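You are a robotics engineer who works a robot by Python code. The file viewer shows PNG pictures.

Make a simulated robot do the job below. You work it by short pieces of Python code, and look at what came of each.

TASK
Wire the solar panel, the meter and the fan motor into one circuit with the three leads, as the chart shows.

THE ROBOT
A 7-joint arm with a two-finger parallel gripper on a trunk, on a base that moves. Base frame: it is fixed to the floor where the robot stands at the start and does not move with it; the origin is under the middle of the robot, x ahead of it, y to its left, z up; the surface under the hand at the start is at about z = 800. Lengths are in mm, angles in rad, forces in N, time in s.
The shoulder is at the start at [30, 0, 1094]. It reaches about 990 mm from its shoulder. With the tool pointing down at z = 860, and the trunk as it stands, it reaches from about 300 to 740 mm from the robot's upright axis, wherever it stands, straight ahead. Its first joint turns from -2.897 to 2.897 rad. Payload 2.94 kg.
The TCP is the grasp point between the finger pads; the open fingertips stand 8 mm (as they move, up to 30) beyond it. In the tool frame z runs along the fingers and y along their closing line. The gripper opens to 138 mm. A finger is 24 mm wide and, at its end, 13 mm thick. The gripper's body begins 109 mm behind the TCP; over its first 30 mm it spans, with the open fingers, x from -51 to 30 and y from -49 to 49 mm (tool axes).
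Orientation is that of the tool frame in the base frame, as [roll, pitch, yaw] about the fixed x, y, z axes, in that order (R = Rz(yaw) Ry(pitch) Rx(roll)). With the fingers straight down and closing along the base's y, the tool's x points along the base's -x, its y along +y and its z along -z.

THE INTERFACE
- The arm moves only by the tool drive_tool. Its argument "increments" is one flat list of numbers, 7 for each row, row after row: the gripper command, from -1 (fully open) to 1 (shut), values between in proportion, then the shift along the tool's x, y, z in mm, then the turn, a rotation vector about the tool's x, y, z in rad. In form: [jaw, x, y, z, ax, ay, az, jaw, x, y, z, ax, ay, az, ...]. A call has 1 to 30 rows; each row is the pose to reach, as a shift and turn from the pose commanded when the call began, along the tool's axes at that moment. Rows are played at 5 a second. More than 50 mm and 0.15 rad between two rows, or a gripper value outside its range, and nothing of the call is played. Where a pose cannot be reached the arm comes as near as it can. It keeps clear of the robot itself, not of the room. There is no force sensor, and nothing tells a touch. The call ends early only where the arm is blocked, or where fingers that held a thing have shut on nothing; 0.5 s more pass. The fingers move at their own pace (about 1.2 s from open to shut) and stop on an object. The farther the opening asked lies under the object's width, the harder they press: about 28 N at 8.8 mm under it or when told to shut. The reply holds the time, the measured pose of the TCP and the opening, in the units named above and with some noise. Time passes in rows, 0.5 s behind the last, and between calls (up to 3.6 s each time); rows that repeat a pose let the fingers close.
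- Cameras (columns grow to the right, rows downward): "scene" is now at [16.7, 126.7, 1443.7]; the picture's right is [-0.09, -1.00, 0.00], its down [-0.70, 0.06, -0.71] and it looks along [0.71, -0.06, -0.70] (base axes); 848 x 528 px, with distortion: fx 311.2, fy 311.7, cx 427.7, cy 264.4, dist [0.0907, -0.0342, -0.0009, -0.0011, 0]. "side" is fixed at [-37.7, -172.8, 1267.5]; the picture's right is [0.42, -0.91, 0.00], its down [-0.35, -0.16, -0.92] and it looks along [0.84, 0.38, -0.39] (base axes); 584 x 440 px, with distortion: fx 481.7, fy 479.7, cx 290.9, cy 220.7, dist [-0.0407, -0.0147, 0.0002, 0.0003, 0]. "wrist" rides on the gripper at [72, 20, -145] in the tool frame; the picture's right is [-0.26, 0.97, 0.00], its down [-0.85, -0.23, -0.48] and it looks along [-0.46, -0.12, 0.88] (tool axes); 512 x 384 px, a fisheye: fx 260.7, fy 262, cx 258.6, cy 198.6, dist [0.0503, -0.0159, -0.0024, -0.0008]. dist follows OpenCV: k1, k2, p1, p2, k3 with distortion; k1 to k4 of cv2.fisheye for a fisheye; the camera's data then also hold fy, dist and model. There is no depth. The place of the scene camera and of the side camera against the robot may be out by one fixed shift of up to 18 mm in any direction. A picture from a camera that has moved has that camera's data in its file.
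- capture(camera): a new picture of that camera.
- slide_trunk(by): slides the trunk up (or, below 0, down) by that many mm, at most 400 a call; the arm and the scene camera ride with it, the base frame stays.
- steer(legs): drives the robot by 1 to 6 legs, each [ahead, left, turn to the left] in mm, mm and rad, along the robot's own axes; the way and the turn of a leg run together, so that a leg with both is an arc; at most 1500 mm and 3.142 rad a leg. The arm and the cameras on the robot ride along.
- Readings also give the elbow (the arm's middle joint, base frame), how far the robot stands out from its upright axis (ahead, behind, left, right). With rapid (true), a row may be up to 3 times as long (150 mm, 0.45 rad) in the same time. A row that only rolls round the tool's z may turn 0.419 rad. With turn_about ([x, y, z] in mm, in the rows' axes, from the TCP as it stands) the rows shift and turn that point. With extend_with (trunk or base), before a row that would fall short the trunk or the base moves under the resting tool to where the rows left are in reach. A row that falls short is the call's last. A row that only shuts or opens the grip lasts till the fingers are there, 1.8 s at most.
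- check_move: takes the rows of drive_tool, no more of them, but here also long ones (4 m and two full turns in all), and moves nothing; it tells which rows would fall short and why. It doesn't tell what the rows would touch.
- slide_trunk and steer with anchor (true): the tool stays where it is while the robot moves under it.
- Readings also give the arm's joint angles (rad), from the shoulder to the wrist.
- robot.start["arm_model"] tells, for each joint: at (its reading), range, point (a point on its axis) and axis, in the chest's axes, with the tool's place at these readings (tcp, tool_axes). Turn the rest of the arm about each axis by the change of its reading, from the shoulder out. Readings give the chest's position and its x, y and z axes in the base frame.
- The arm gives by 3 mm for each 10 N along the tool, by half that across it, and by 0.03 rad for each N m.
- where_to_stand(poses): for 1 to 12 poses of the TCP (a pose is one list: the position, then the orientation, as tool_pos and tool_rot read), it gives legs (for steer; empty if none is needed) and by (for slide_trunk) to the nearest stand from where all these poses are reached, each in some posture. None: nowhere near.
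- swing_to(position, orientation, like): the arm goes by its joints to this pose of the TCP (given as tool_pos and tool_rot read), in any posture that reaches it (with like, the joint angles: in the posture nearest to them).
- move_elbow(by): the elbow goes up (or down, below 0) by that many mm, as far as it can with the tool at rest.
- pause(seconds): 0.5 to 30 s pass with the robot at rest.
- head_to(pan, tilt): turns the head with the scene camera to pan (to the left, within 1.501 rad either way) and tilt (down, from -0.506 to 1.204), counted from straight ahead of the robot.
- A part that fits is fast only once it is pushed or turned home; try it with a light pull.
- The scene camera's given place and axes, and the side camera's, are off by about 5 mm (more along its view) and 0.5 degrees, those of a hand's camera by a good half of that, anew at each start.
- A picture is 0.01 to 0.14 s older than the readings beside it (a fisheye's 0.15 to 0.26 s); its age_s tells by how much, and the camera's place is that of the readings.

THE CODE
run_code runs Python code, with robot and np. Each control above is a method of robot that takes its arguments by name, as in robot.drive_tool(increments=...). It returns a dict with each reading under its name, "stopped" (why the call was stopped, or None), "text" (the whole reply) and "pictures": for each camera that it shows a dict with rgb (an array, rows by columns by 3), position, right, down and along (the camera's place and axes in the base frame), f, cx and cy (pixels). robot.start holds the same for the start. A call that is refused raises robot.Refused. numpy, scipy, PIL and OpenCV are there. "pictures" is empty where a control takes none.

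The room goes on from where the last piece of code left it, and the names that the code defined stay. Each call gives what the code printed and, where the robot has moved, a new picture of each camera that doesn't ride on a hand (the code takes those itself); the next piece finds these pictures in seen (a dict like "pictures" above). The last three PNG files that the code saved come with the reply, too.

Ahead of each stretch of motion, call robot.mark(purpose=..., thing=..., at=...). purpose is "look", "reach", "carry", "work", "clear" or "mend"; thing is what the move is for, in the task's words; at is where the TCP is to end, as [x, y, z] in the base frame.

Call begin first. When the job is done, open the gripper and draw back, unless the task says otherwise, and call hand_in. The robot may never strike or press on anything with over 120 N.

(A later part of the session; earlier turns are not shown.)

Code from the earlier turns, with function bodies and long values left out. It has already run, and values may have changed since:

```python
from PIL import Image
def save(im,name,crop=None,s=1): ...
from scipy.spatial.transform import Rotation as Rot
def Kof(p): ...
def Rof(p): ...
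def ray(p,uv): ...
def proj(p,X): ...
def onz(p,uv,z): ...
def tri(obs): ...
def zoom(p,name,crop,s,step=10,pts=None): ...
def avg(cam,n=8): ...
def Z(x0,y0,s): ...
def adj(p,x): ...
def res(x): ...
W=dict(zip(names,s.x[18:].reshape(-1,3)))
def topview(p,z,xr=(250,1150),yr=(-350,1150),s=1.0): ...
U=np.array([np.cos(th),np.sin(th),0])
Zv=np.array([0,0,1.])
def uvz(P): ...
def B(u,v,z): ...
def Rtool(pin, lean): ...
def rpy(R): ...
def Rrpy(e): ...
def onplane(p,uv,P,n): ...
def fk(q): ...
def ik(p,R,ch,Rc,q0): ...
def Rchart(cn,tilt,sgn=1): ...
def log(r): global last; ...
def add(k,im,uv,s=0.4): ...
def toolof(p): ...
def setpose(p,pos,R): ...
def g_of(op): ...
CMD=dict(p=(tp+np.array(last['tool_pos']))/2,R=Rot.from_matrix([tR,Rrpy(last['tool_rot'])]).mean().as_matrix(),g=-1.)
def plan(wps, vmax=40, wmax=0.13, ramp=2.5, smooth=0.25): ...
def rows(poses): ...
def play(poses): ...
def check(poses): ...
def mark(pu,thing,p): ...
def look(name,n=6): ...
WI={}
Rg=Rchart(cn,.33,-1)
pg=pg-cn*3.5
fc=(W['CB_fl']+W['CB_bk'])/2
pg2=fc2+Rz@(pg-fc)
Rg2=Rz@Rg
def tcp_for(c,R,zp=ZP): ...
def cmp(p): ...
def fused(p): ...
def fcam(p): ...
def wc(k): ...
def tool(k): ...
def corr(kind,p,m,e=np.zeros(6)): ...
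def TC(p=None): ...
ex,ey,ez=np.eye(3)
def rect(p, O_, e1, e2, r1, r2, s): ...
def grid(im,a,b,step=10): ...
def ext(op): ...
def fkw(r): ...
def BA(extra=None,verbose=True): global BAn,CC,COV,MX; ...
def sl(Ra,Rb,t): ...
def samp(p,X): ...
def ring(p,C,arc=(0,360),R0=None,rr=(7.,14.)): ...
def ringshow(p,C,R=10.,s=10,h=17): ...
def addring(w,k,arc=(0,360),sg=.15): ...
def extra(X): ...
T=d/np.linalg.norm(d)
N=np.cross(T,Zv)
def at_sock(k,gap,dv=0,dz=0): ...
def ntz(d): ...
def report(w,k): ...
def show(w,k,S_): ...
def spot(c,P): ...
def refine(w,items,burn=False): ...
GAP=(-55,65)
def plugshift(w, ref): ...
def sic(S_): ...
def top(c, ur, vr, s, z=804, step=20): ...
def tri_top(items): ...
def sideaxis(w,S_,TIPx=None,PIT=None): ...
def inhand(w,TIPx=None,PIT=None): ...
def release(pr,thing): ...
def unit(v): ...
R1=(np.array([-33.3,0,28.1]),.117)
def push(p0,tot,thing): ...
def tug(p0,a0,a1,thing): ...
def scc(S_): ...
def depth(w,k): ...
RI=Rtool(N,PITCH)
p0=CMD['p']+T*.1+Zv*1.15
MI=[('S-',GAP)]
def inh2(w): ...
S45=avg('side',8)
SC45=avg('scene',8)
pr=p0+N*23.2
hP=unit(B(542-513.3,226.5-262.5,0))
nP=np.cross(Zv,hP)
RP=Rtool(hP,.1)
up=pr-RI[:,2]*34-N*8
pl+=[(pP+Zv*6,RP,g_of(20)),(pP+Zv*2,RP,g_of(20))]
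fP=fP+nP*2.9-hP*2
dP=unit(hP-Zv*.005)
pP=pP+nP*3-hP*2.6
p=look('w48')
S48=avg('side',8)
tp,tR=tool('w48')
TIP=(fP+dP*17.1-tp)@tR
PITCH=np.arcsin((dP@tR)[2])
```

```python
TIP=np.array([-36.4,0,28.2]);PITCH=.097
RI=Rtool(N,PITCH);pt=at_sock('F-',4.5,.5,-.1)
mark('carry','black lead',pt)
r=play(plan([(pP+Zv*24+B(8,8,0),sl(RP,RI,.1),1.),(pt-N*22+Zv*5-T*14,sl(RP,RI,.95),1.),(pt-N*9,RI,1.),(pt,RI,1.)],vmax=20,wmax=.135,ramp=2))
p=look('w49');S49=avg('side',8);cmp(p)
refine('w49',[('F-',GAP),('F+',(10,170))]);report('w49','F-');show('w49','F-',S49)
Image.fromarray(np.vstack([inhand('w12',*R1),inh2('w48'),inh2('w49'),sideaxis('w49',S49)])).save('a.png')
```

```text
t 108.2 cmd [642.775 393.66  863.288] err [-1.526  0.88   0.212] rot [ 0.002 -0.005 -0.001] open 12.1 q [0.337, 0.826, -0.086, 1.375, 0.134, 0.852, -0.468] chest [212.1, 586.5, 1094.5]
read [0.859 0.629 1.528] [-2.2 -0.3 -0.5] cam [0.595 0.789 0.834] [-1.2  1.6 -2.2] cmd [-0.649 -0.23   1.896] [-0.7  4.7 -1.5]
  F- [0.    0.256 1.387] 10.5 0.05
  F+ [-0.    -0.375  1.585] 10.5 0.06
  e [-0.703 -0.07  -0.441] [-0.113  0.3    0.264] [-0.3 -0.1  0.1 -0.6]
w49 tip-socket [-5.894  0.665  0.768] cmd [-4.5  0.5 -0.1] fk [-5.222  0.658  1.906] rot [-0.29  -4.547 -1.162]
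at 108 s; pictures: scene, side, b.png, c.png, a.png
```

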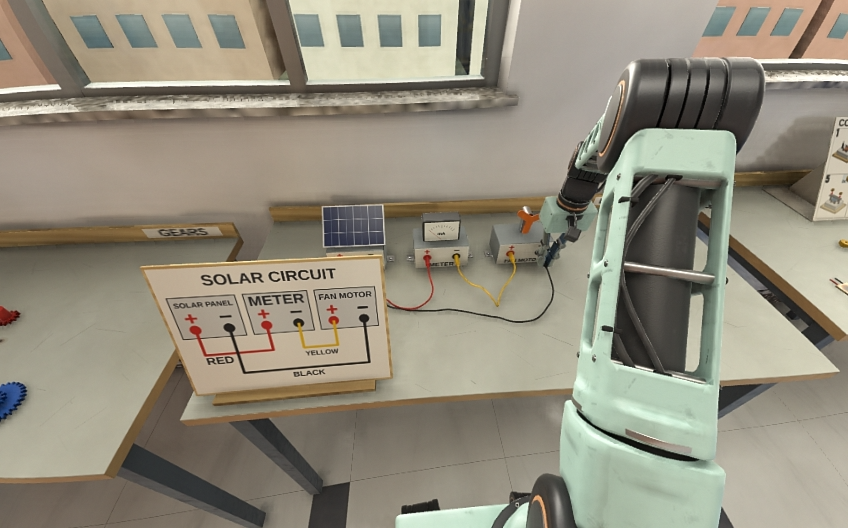

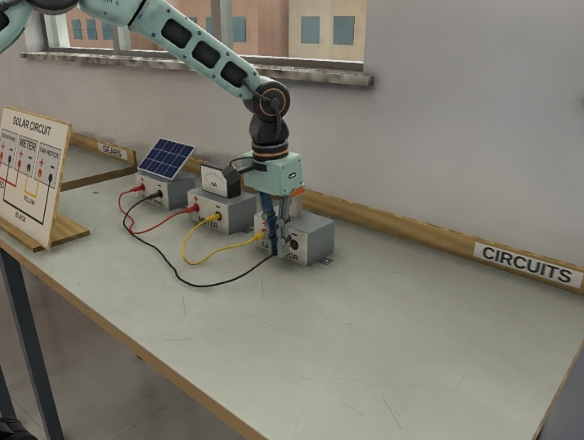

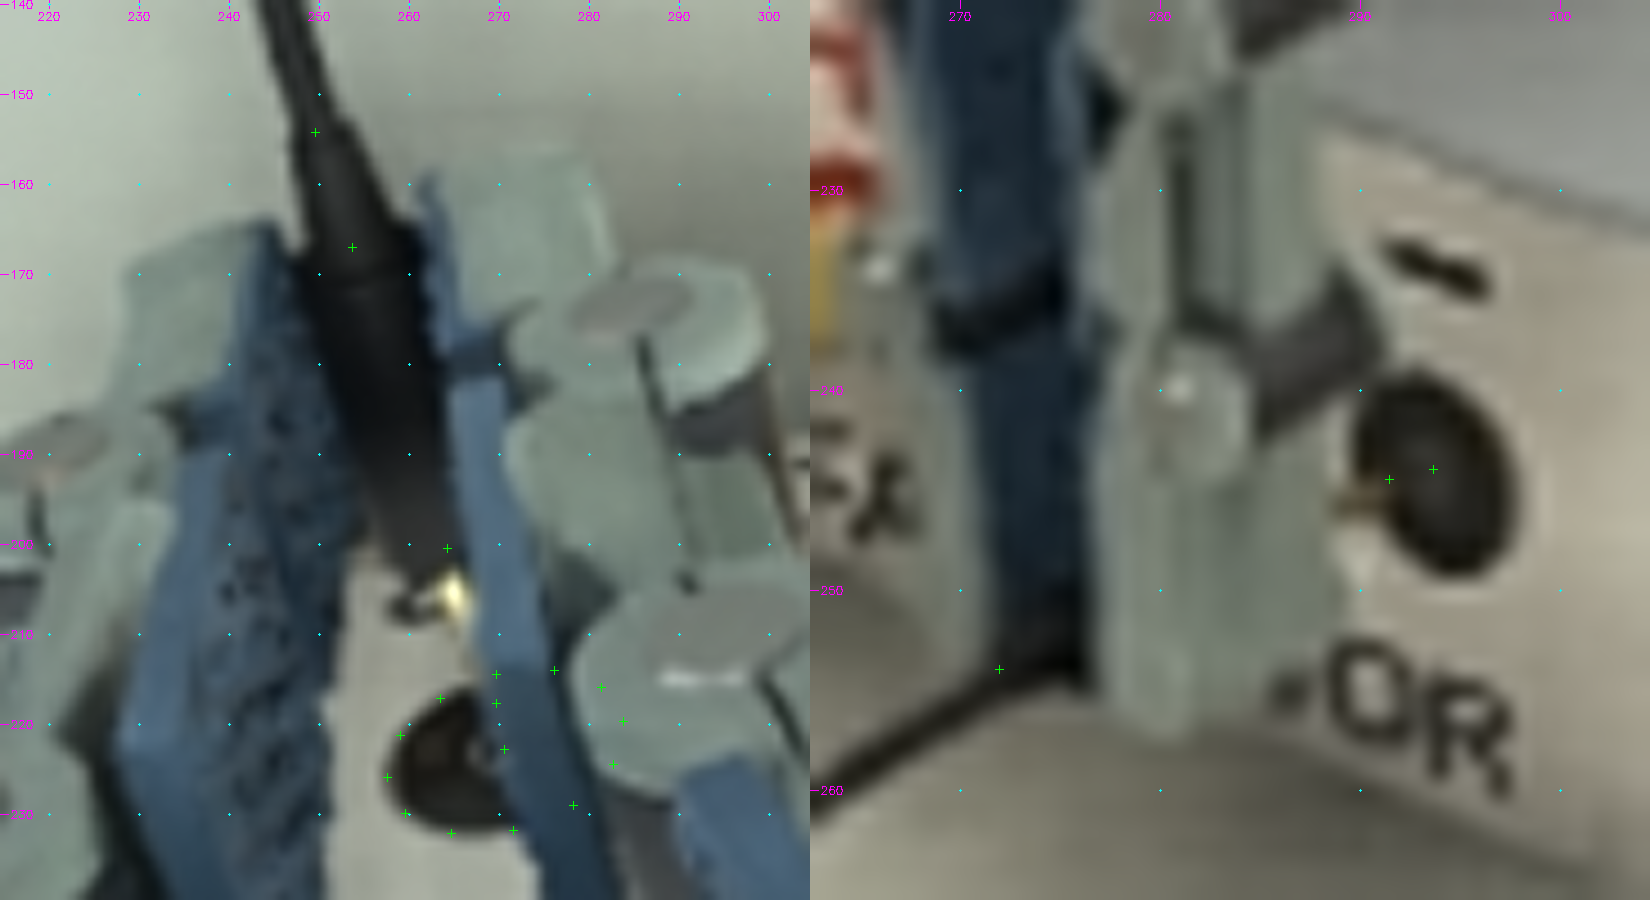

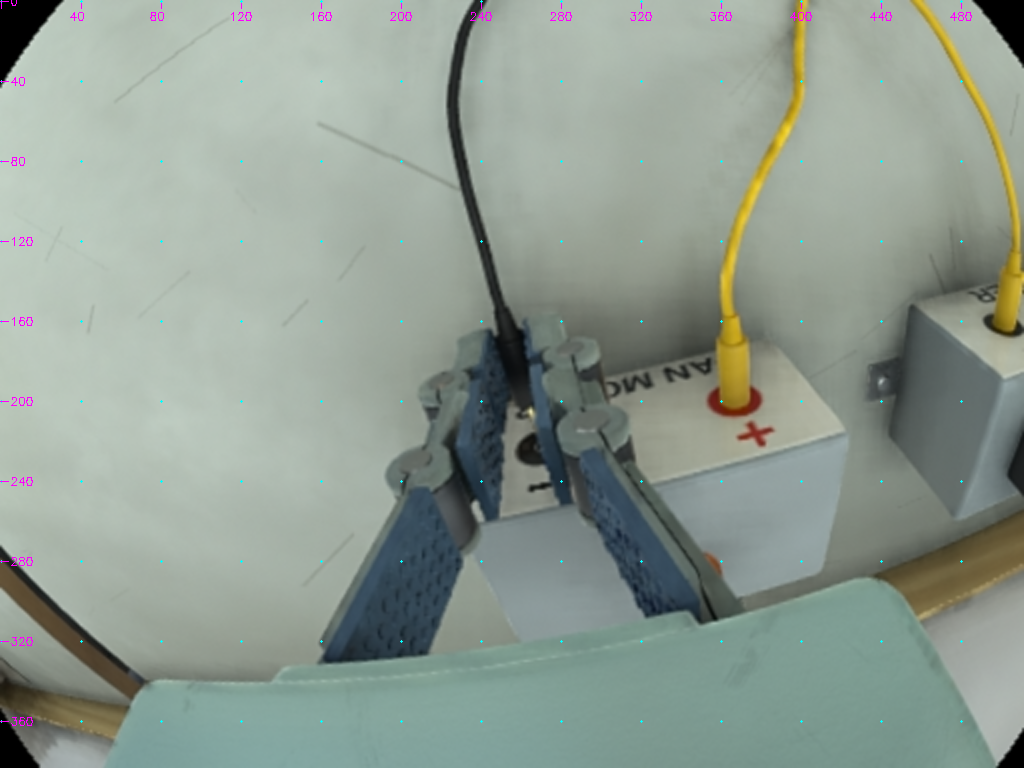

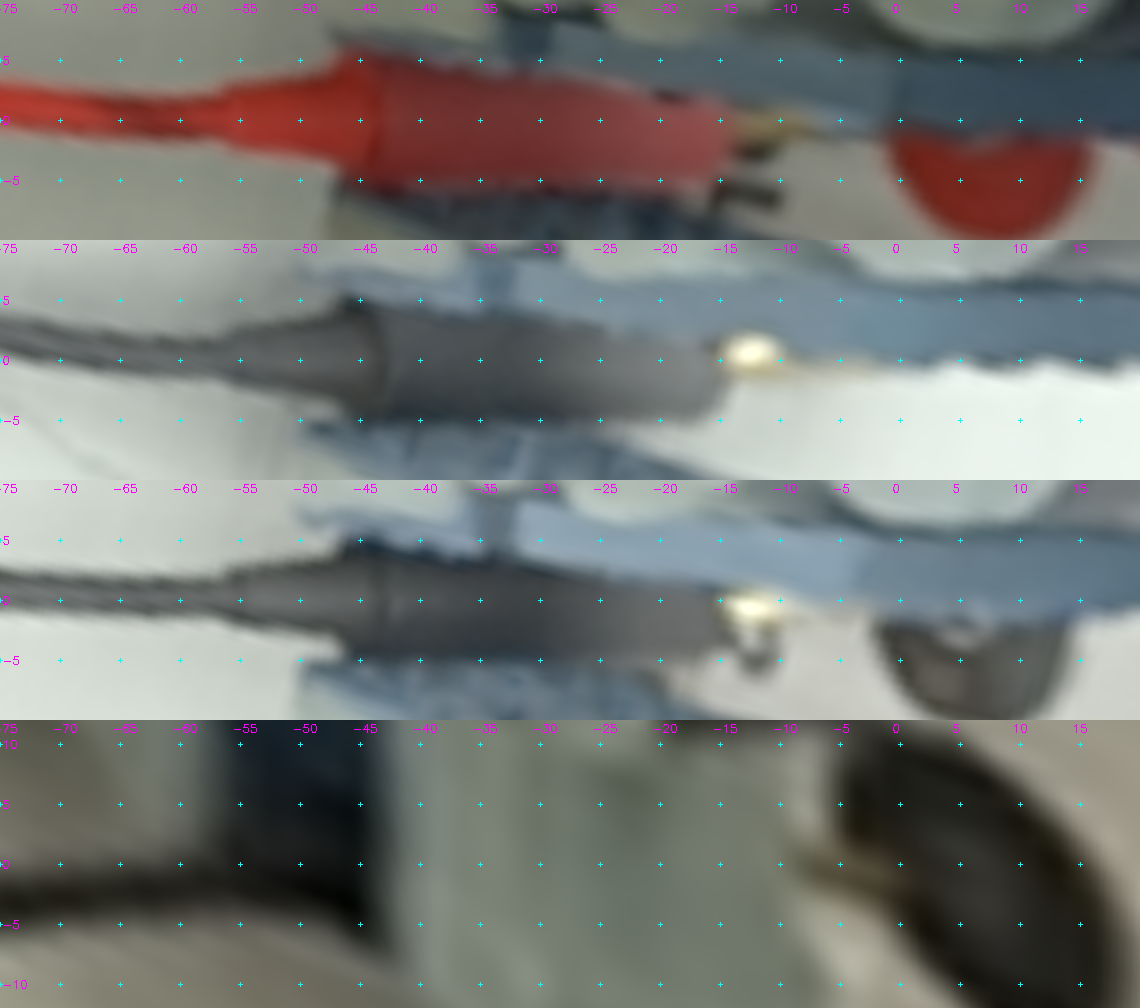

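```python
p0=CMD['p']-T*.75-Zv*.15
mark('work','black lead',p0+N*30.2)
r=play([(p0+N*a,RI,1.) for a in (2,4.3,7,9.7,12.4)])
MI=[('F-',GAP),('F+',(10,170))]
p=look('w50');refine('w50',MI);report('w50','F-')
if depth('w50','F-')>3.0:
    r=play([(p0+N*a,RI,1.) for a in (15.5,19.5,23.5,26.7,29,30.2)]);MI=MI[1:]
    p=look('w51');refine('w51',MI);report('w51','F-');dep=depth('w51','F-')
    if dep>16.5:
        r=tug(p0,30.2,5.9+dep-2.6,'black lead');p=look('w52');refine('w52',MI);report('w52','F-')
Image.fromarray(np.vstack([inh2(k) for k in ['w49','w50','w51','w52'] if k in WI])).save('a.png')
S52=avg('side',8);SC52=avg('scene',8)
Image.fromarray(np.hstack([zoom(SC45,None,(400,195,580,335),4.5,20),zoom(SC52,None,(400,195,580,335),4.5,20)])).save('b.png')
Image.fromarray(top(sic(S52),(320,720),(300,1200),1.8,803,50)).save('c.png')
```

```text
t 109.6 cmd [655.166 392.766 863.138] err [-2.497  0.835  0.262] rot [ 0.001 -0.003  0.001] open 12.1 q [0.332, 0.86, -0.086, 1.311, 0.133, 0.885, -0.457] chest [211.8, 586.7, 1094.5]
  F- [-0.     0.69   1.197] 10.5 0.05
  F+ [-0.     0.027  1.517] 10.5 0.05
  e [-0.634 -0.455 -0.341] [-0.229  0.261  0.234] [-0.5  0.2 -0.  -0.7]
w50 tip-socket [ 5.965 -0.195  0.343] cmd [ 7.9  -0.25 -0.25] fk [6.933 0.67  1.388] rot [ 0.583 -2.641 -0.503]
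t 111.0 cmd [672.965 392.56  863.138] err [-8.151  0.835  2.362] rot [0.006 0.011 0.   ] open 12.1 q [0.326, 0.904, -0.087, 1.223, 0.129, 0.942, -0.443] chest [209.8, 587.5, 1094.7]
  F+ [0.    0.574 1.179] 10.5 0.05
  e [-0.319 -0.654 -0.453] [-0.309  0.22   0.079] [-0.7 -0.3]
w51 tip-socket [17.401 -0.322  0.623] cmd [25.7  -0.25 -0.25] fk [17.984  0.931  2.017] rot [ 4.794 10.387  0.675]
t 111.7 cmd [663.466 392.67  863.138] err [1.291 0.917 0.762] rot [-0.002 -0.01  -0.001] open 12.1 q [0.326, 0.881, -0.086, 1.269, 0.133, 0.897, -0.449] chest [212.9, 586.0, 1093.8]
  F+ [0.    0.234 1.113] 10.5 0.06
  e [-0.349 -0.386 -0.38 ] [-0.225  0.184  0.134] [-0.5 -0.3]
w52 tip-socket [18.301  0.126 -0.13 ] cmd [16.201 -0.25  -0.25 ] fk [19.271  1.059  0.702] rot [-1.852 -9.415 -0.377]
at 112 s; pictures: scene, side, a.png, b.png, c.png
```

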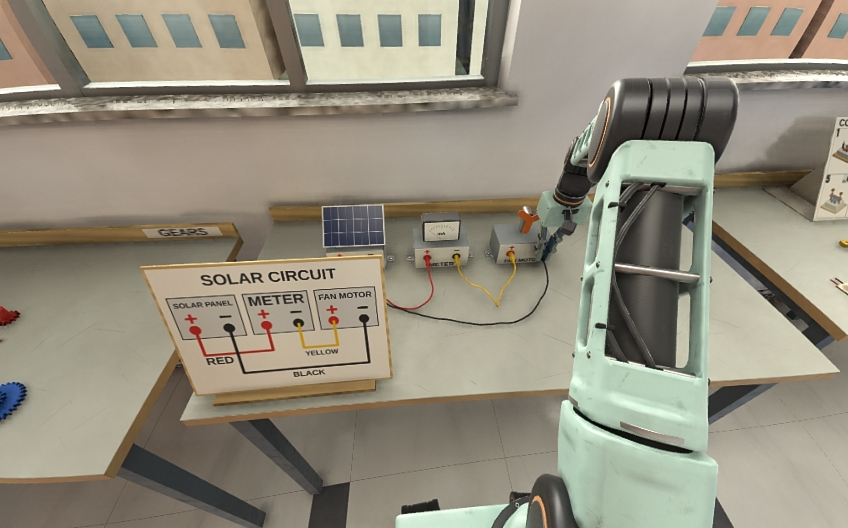

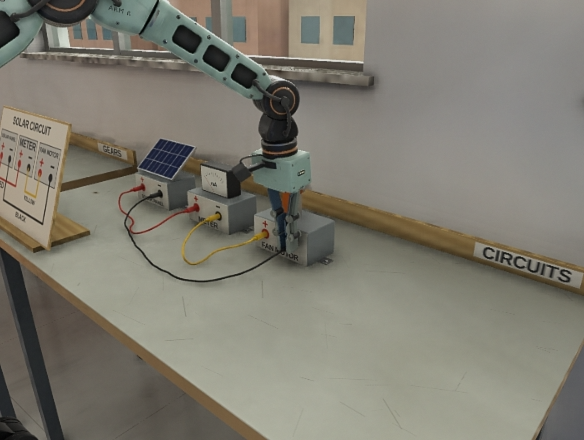

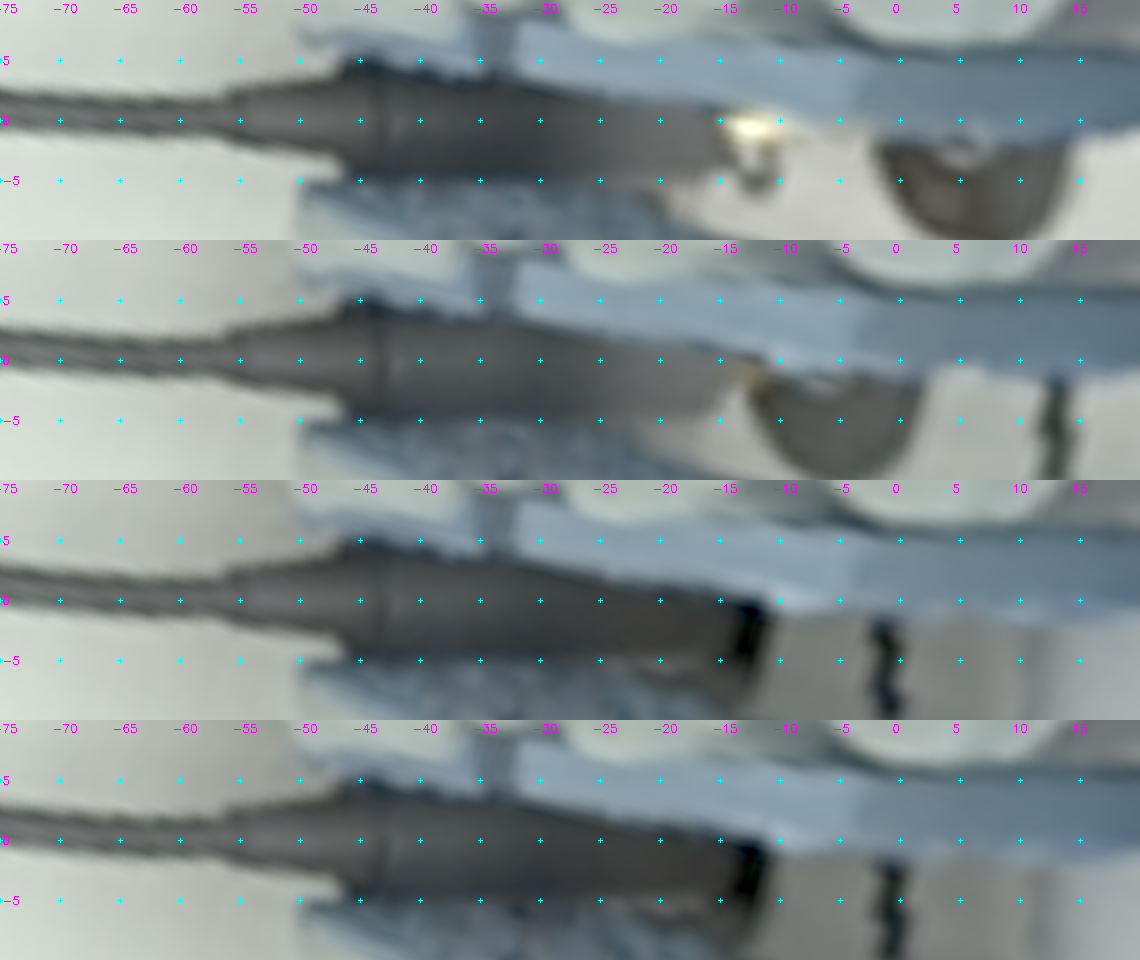

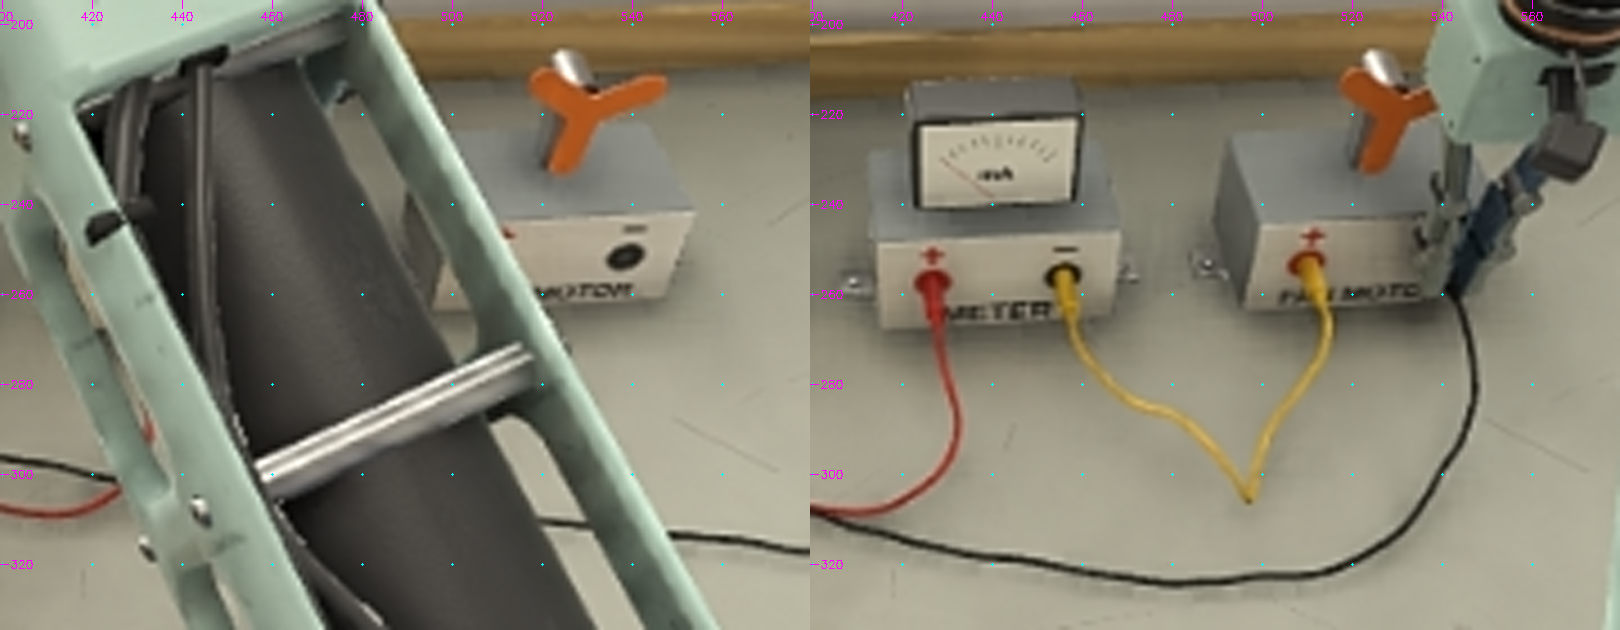

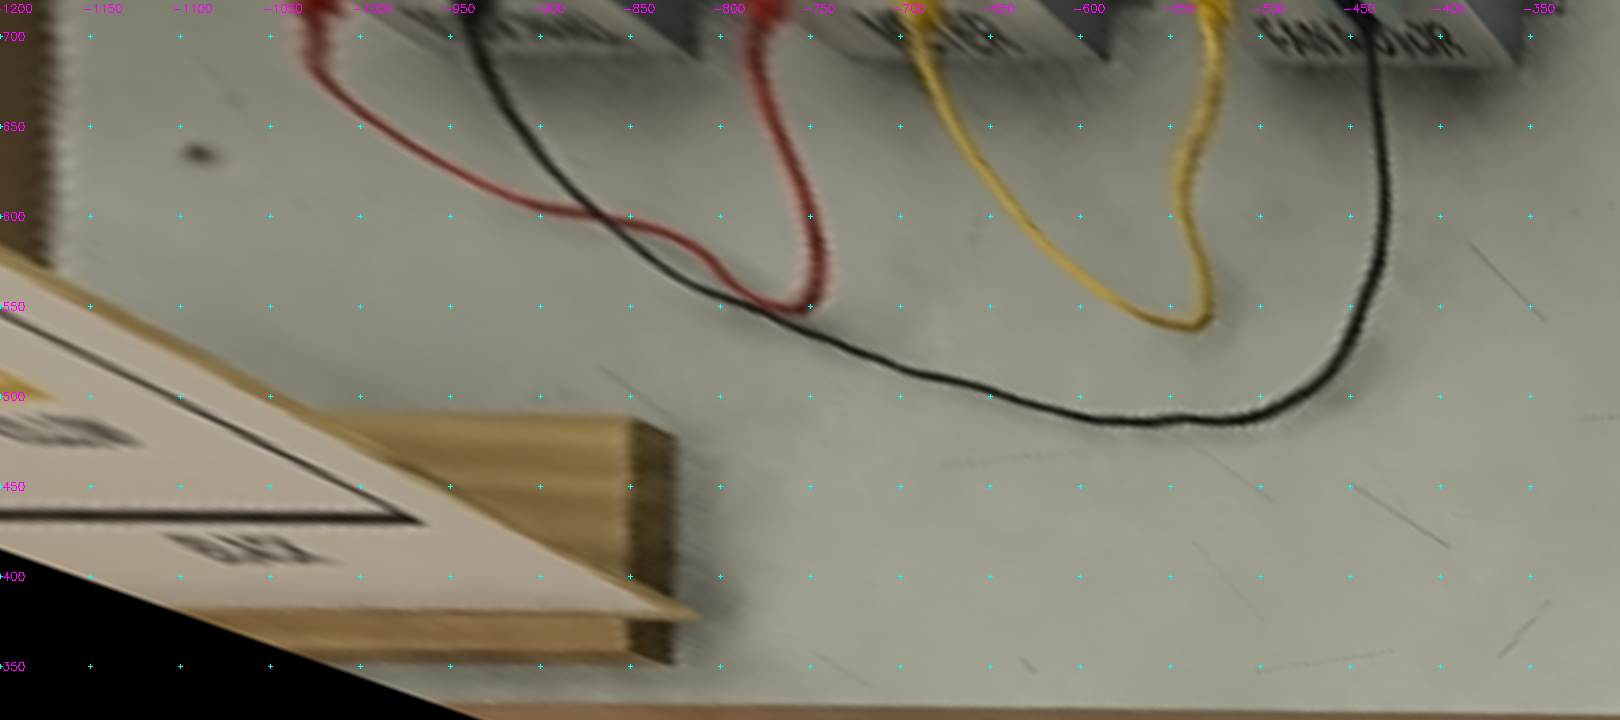

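```python
til=[]
for w,k in [('w42','S+'),('w35','M+'),('w49','F+')]:
    c=wc(w);C,_,e=ring(c,W[k],(-10,190),R0=10.85);im,a,b=rect(c,C,N,T,(-45,15),(-13,13),12);til.append(grid(im*1.2,a,b,5))
    pr_=im[np.abs(b)<2].mean(0);
til2=[]
for w,k in [('w17','S+'),('w32','M+'),('w26','F+'),('w39','M-'),('w46','S-')]:
    c=wc(w);C,_,e=ring(c,W[k],(-10,150),R0=10.85);im,a,b=rect(c,C,N,T,(-45,15),(-13,13),12);til2.append(grid(280*(np.clip(im,0,255)/255)**.6,a,b,5))
Image.fromarray(np.vstack(til)).save('a.png');Image.fromarray(np.vstack(til2)).save('b.png')
```

```text
at 112 s; pictures: a.png, b.png
```

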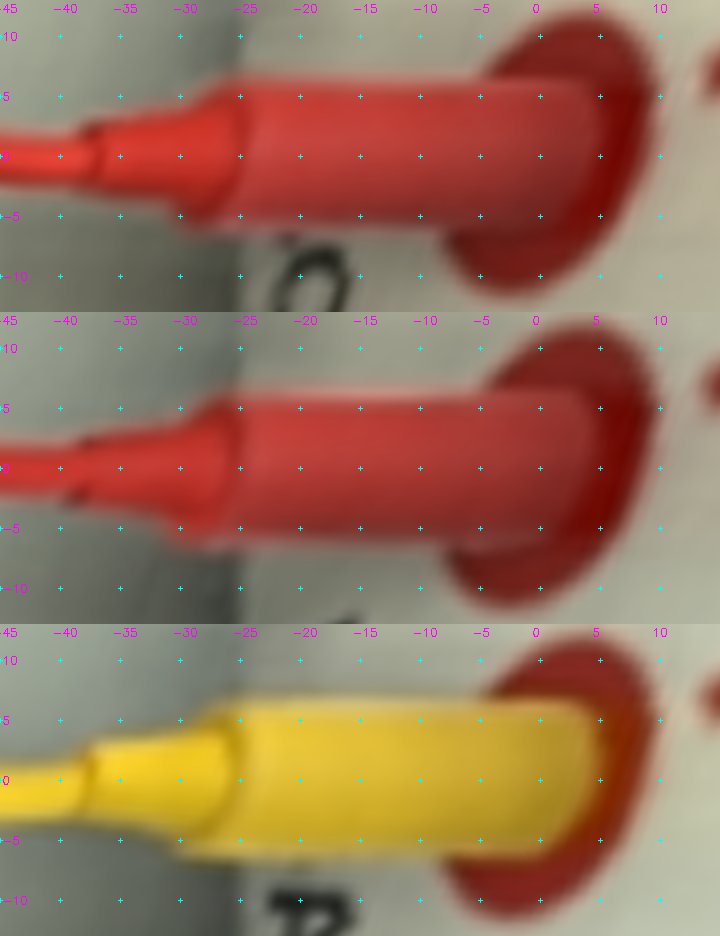

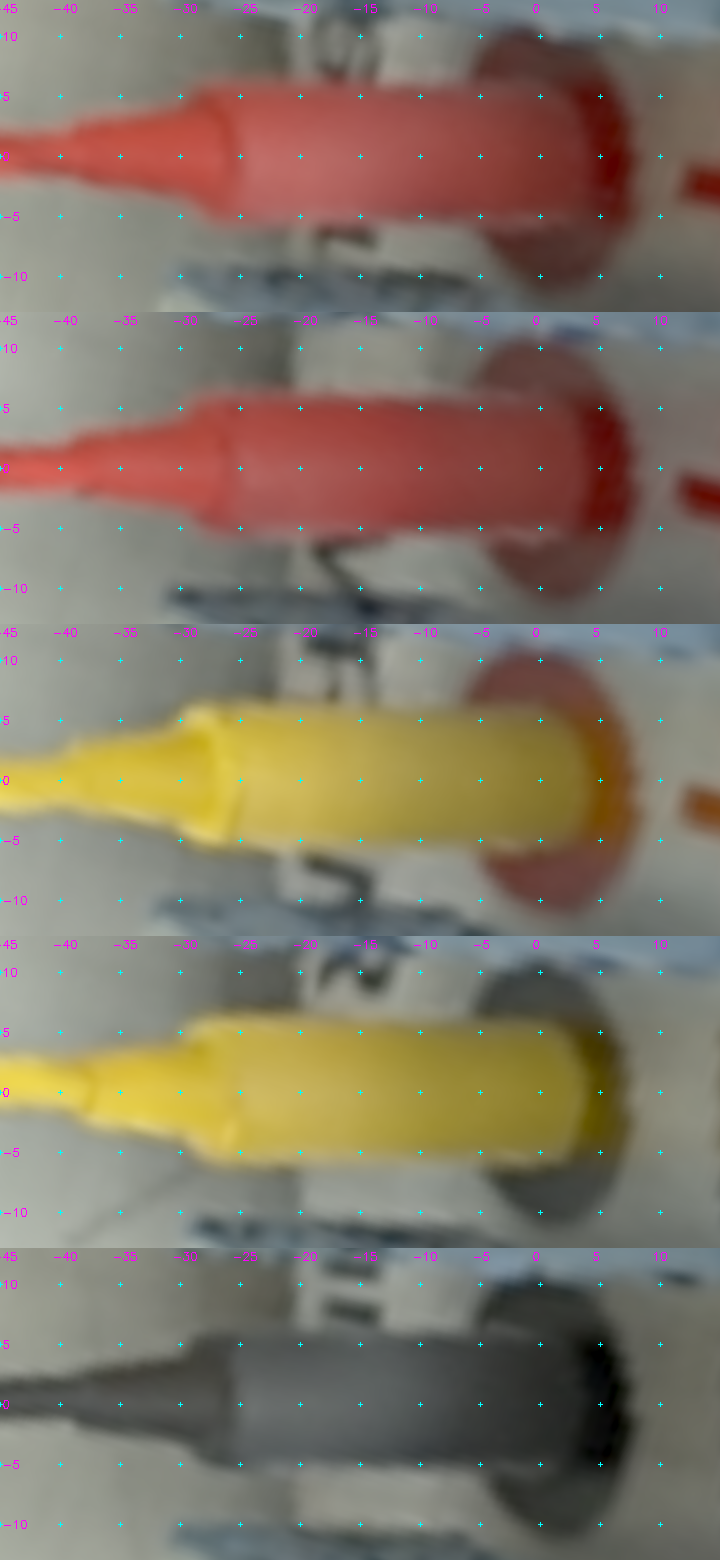

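```python
pr=p0+N*23.8
release(pr,'black lead');p=look('w53')
c=wc('w53');C,_,e=ring(c,W['F-'],(-10,150),R0=10.85);im,a,b=rect(c,C,N,T,(-45,15),(-13,13),12);Image.fromarray(grid(280*(np.clip(im,0,255)/255)**.6,a,b,5)).save('a.png')
mark('reach','chart',pg2)
up=pr-RI[:,2]*36-N*10
pl=plan([(up,RI,g_of(24)),(B(560,690,1105),sl(RI,Rg2,.6),g_of(36)),(pg2-Rg2[:,2]*100,Rg2,g_of(36)),(pg2-Rg2[:,2]*72,Rg2,g_of(36))],vmax=40,wmax=.135)
print(len(pl),[(int(uvz(p)[1]),int((p+R[:,2]*30)[2])) for p,R,g in pl]);check(pl);r=play(pl)
p=look('w54');zoom(p,'c.png',(0,0,512,384),2.5,20);S54=avg('side',4)
zoom(S54,'b.png',(100,130,345,300),5,20)
```

```text
t 112.5 cmd [666.565 392.634 863.138] err [-1.56   0.817  0.962] rot [ 0.001  0.001 -0.002] open 24.1 q [0.326, 0.892, -0.087, 1.25, 0.129, 0.918, -0.443] chest [211.8, 586.6, 1092.9]
21 [(392, 840), (395, 860), (416, 885), (446, 906), (477, 927), (508, 949), (539, 970), (569, 991), (600, 1013), (631, 1034), (662, 1056), (694, 1074), (730, 1079), (767, 1083), (804, 1087), (842, 1090), (879, 1094), (916, 1098), (948, 1096), (961, 1083), (963, 1077)]
every row is in reach
t 117.1 cmd [ 480.019  963.615 1103.707] err [-0.816  0.121 -1.707] rot [-0.003 -0.004 -0.003] open 34.3 q [-0.62, 0.539, -0.23, 1.26, 0.56, 1.557, 1.977] chest [211.8, 586.6, 1093.1]
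at 117 s; pictures: scene, side, a.png, c.png, b.png
```

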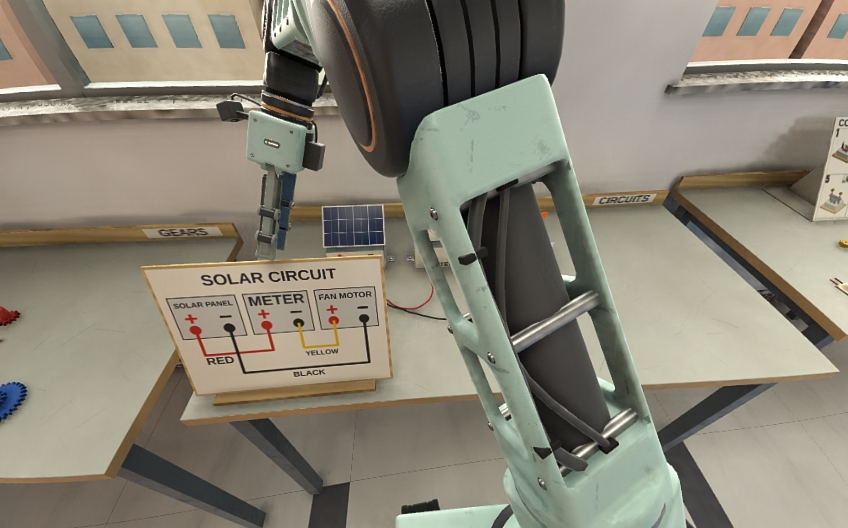

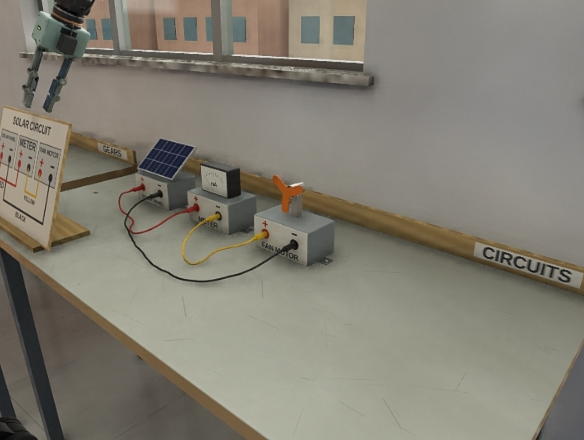

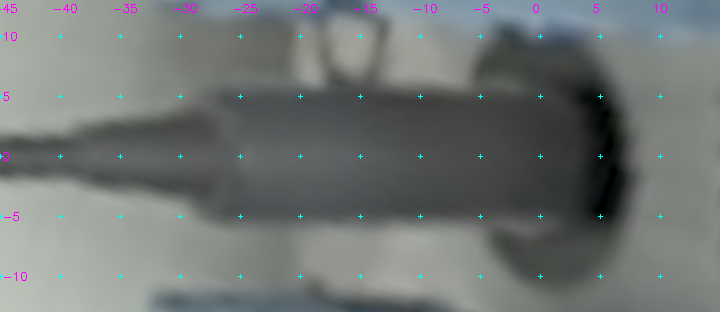

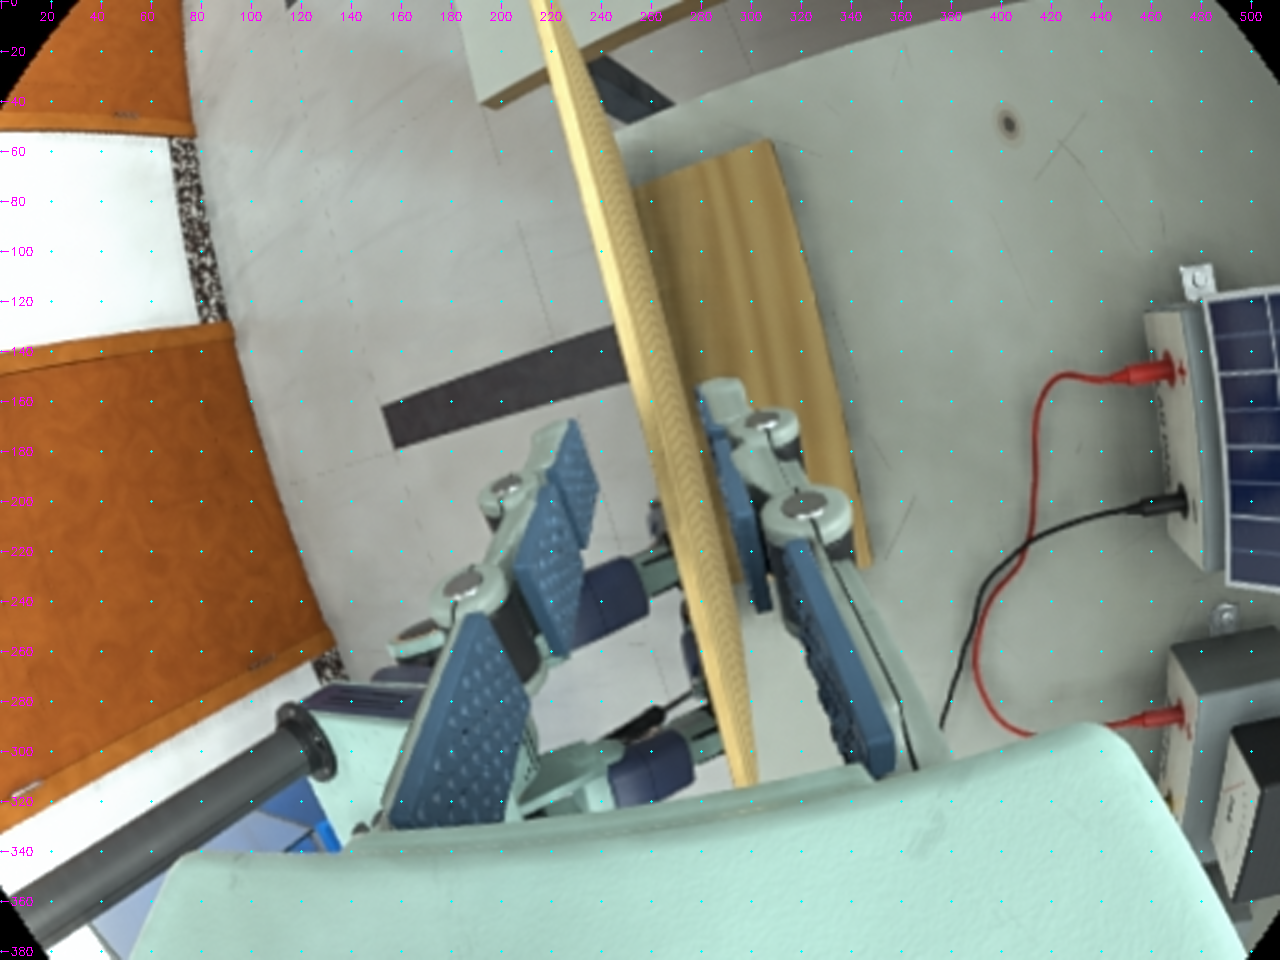

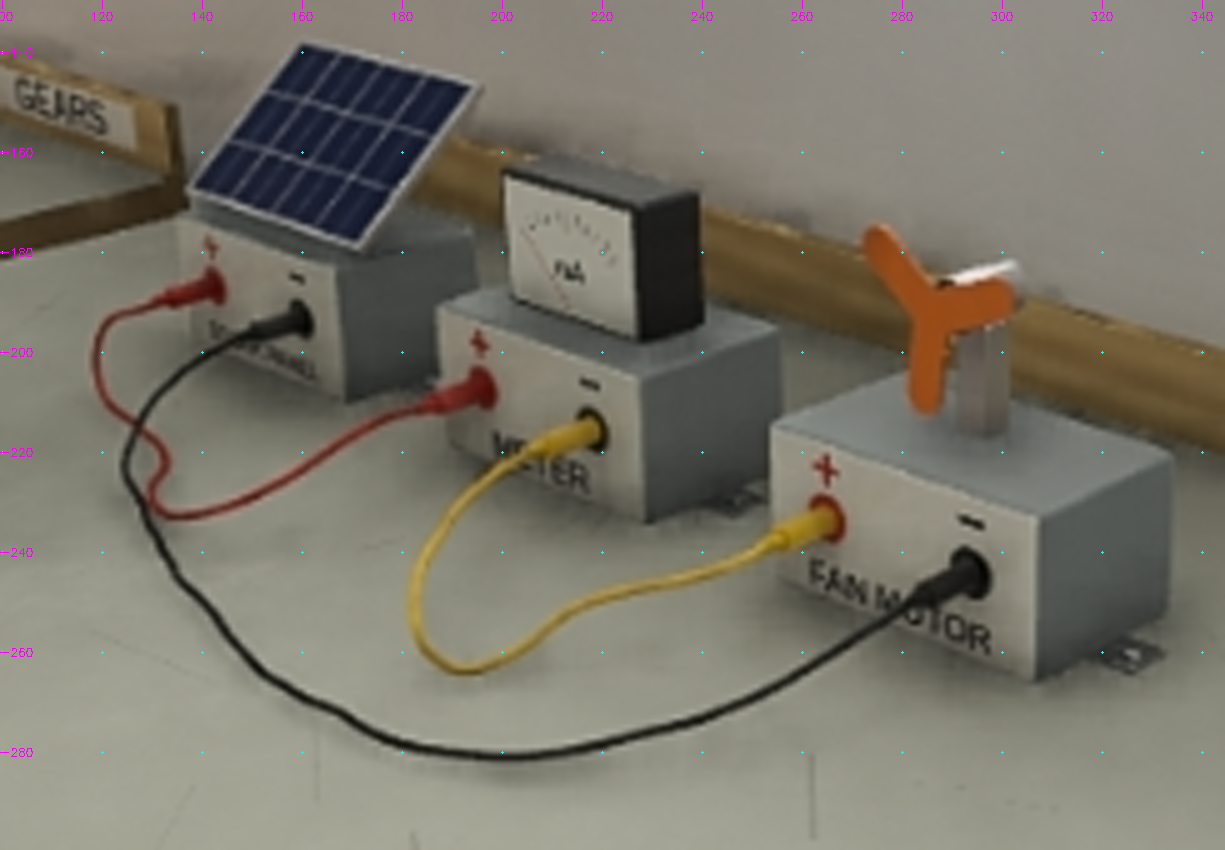

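```python
mark('reach','chart',pg2)
pa=pg2+Zv*.5
r=play(plan([(pa,Rg2,g_of(22))],vmax=28)+[(pa,Rg2,1.0)])
assert 3.5<r['opening']<7
p=look('w55');print(uvz(tool('w55')[0]),uvz(tool('w3')[0]),uvz(tool('w5')[0]))
Rz3=Rot.from_euler('z',np.radians(-5)).as_matrix();Rg3=Rz3@Rg
pg3=fc+B(-23,14,0)+Rz3@(pg-fc)+Zv*.5
mark('carry','chart',pg3)
pm=pg3+B(-52,12,2.)
pl=plan([(pa+B(6,-8,7),Rg2,1.),(pg3+B(-85,25,6),sl(Rg2,Rg3,.9),1.),(pm,Rg3,1.)],vmax=18,wmax=.06)
check(pl+[(pg3,Rg3,1.)]);r=play(pl)
p=look('w56');zoom(p,'c.png',(0,0,512,384),2.5,20);S56=avg('side',4);print(uvz(tool('w56')[0]))
zoom(S56,'b.png',(30,150,220,280),7,20)
```

```text
t 119.2 cmd [ 456.195  987.082 1040.444] err [-0.351 -0.058 -1.644] rot [-0.001  0.002  0.   ] open 5.2 q [-0.668, 0.55, -0.206, 1.426, 0.576, 1.377, 1.944] chest [212.0, 586.6, 1093.1]
[ 455.892  986.381 1038.545] [ 614.079  879.494 1039.914] [ 458.195  986.719 1040.801]
every row is in reach
t 121.5 cmd [ 537.611  902.302 1042.444] err [-0.17   1.446  0.856] rot [-0.002 -0.002 -0.   ] open 5.2 q [-0.503, 0.578, -0.283, 1.382, 0.625, 1.393, 1.972] chest [212.2, 586.7, 1093.1]
[ 537.874  902.744 1041.816]
at 122 s; pictures: scene, side, c.png, b.png
```

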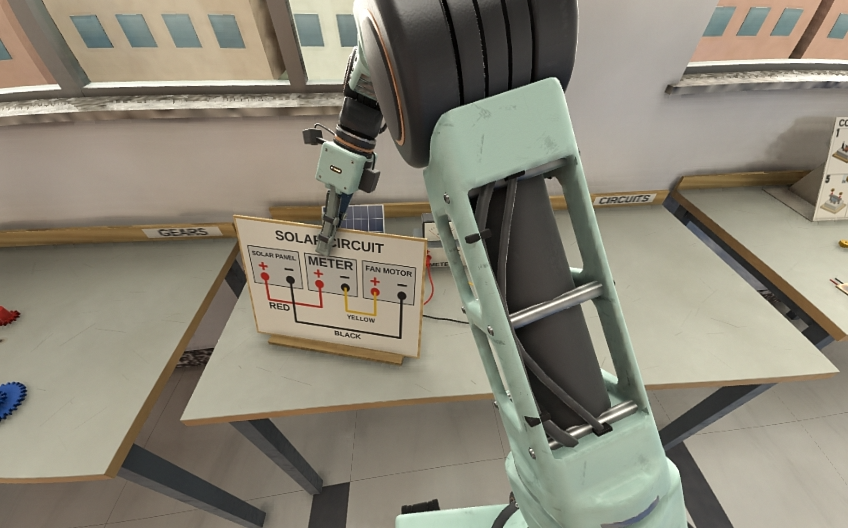

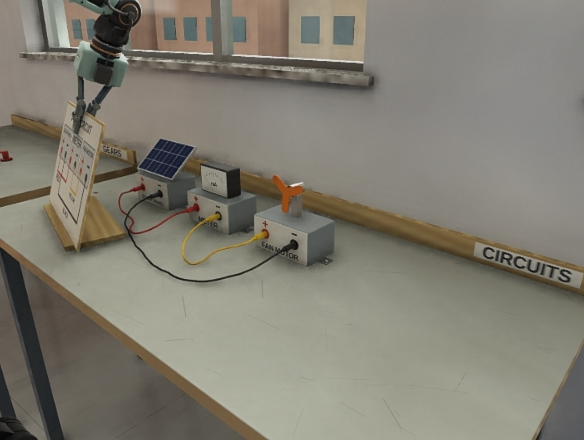

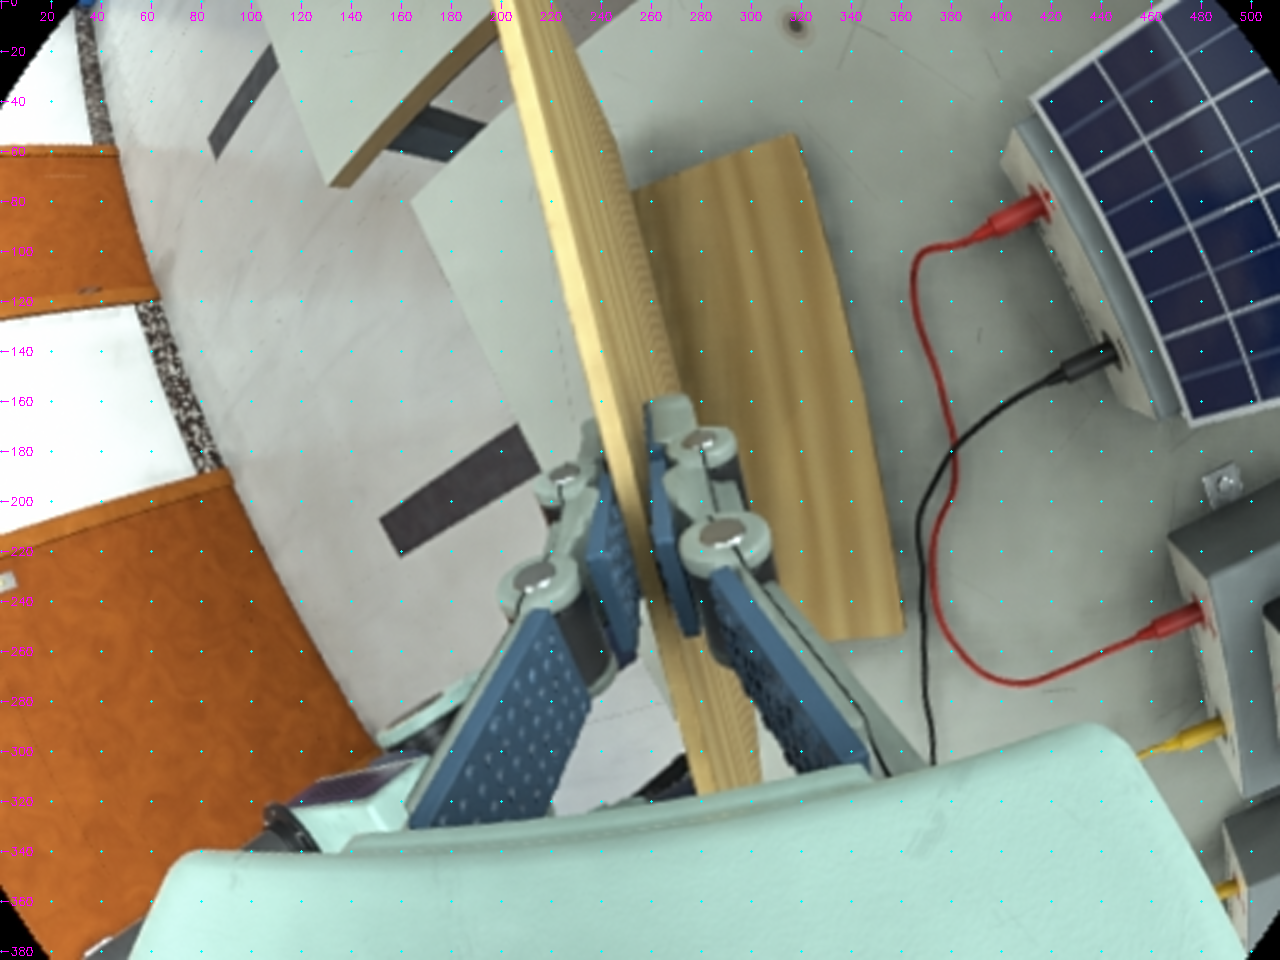

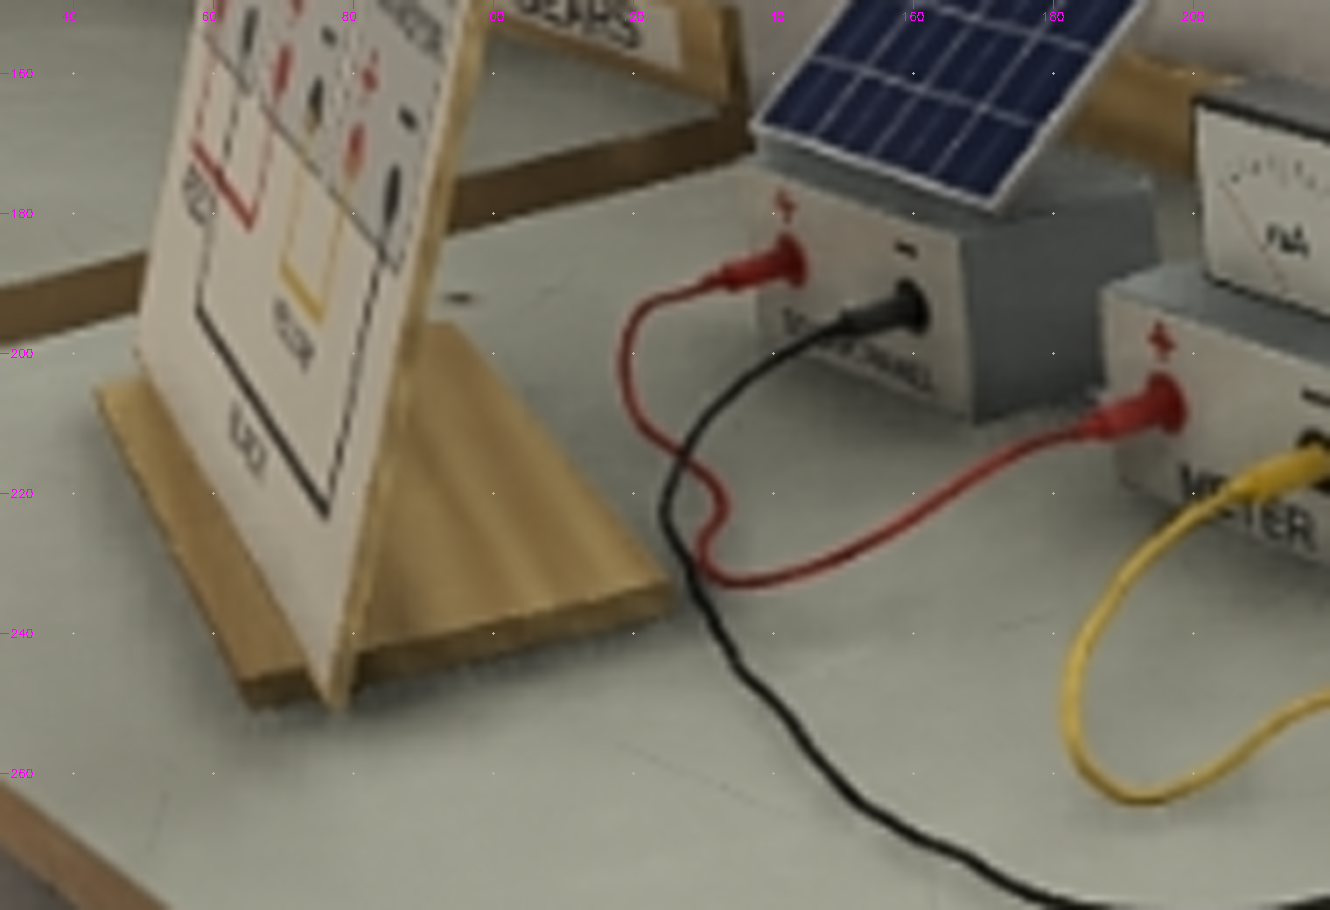

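```python
pf=pg3.copy();pf[2]=1039.8
mark('carry','chart',pf)
p1=pm+U*3;p1[2]=1040.0
r=play([(p1,Rg3,1.)]+[(p1+(pf-p1)*t,Rg3,1.) for t in (.1,.24,.4,.56,.71,.84,.94,1)]+[(pf-Zv*.9,Rg3,1.)])
p=look('w57');zoom(p,'c.png',(0,0,512,384),2.5,20);S57=avg('side',6);print(uvz(tool('w57')[0]))
zoom(S57,'b.png',(30,150,220,280),7,20)
```

```text
t 123.8 cmd [ 589.611  890.302 1038.9  ] err [-0.72  -0.082  0.6  ] rot [-0.002 -0.003 -0.001] open 4.8 q [-0.428, 0.719, -0.279, 1.15, 0.637, 1.492, 1.976] chest [212.1, 586.6, 1093.1]
[ 588.889  890.717 1038.859]
at 124 s; pictures: scene, side, c.png, b.png
```

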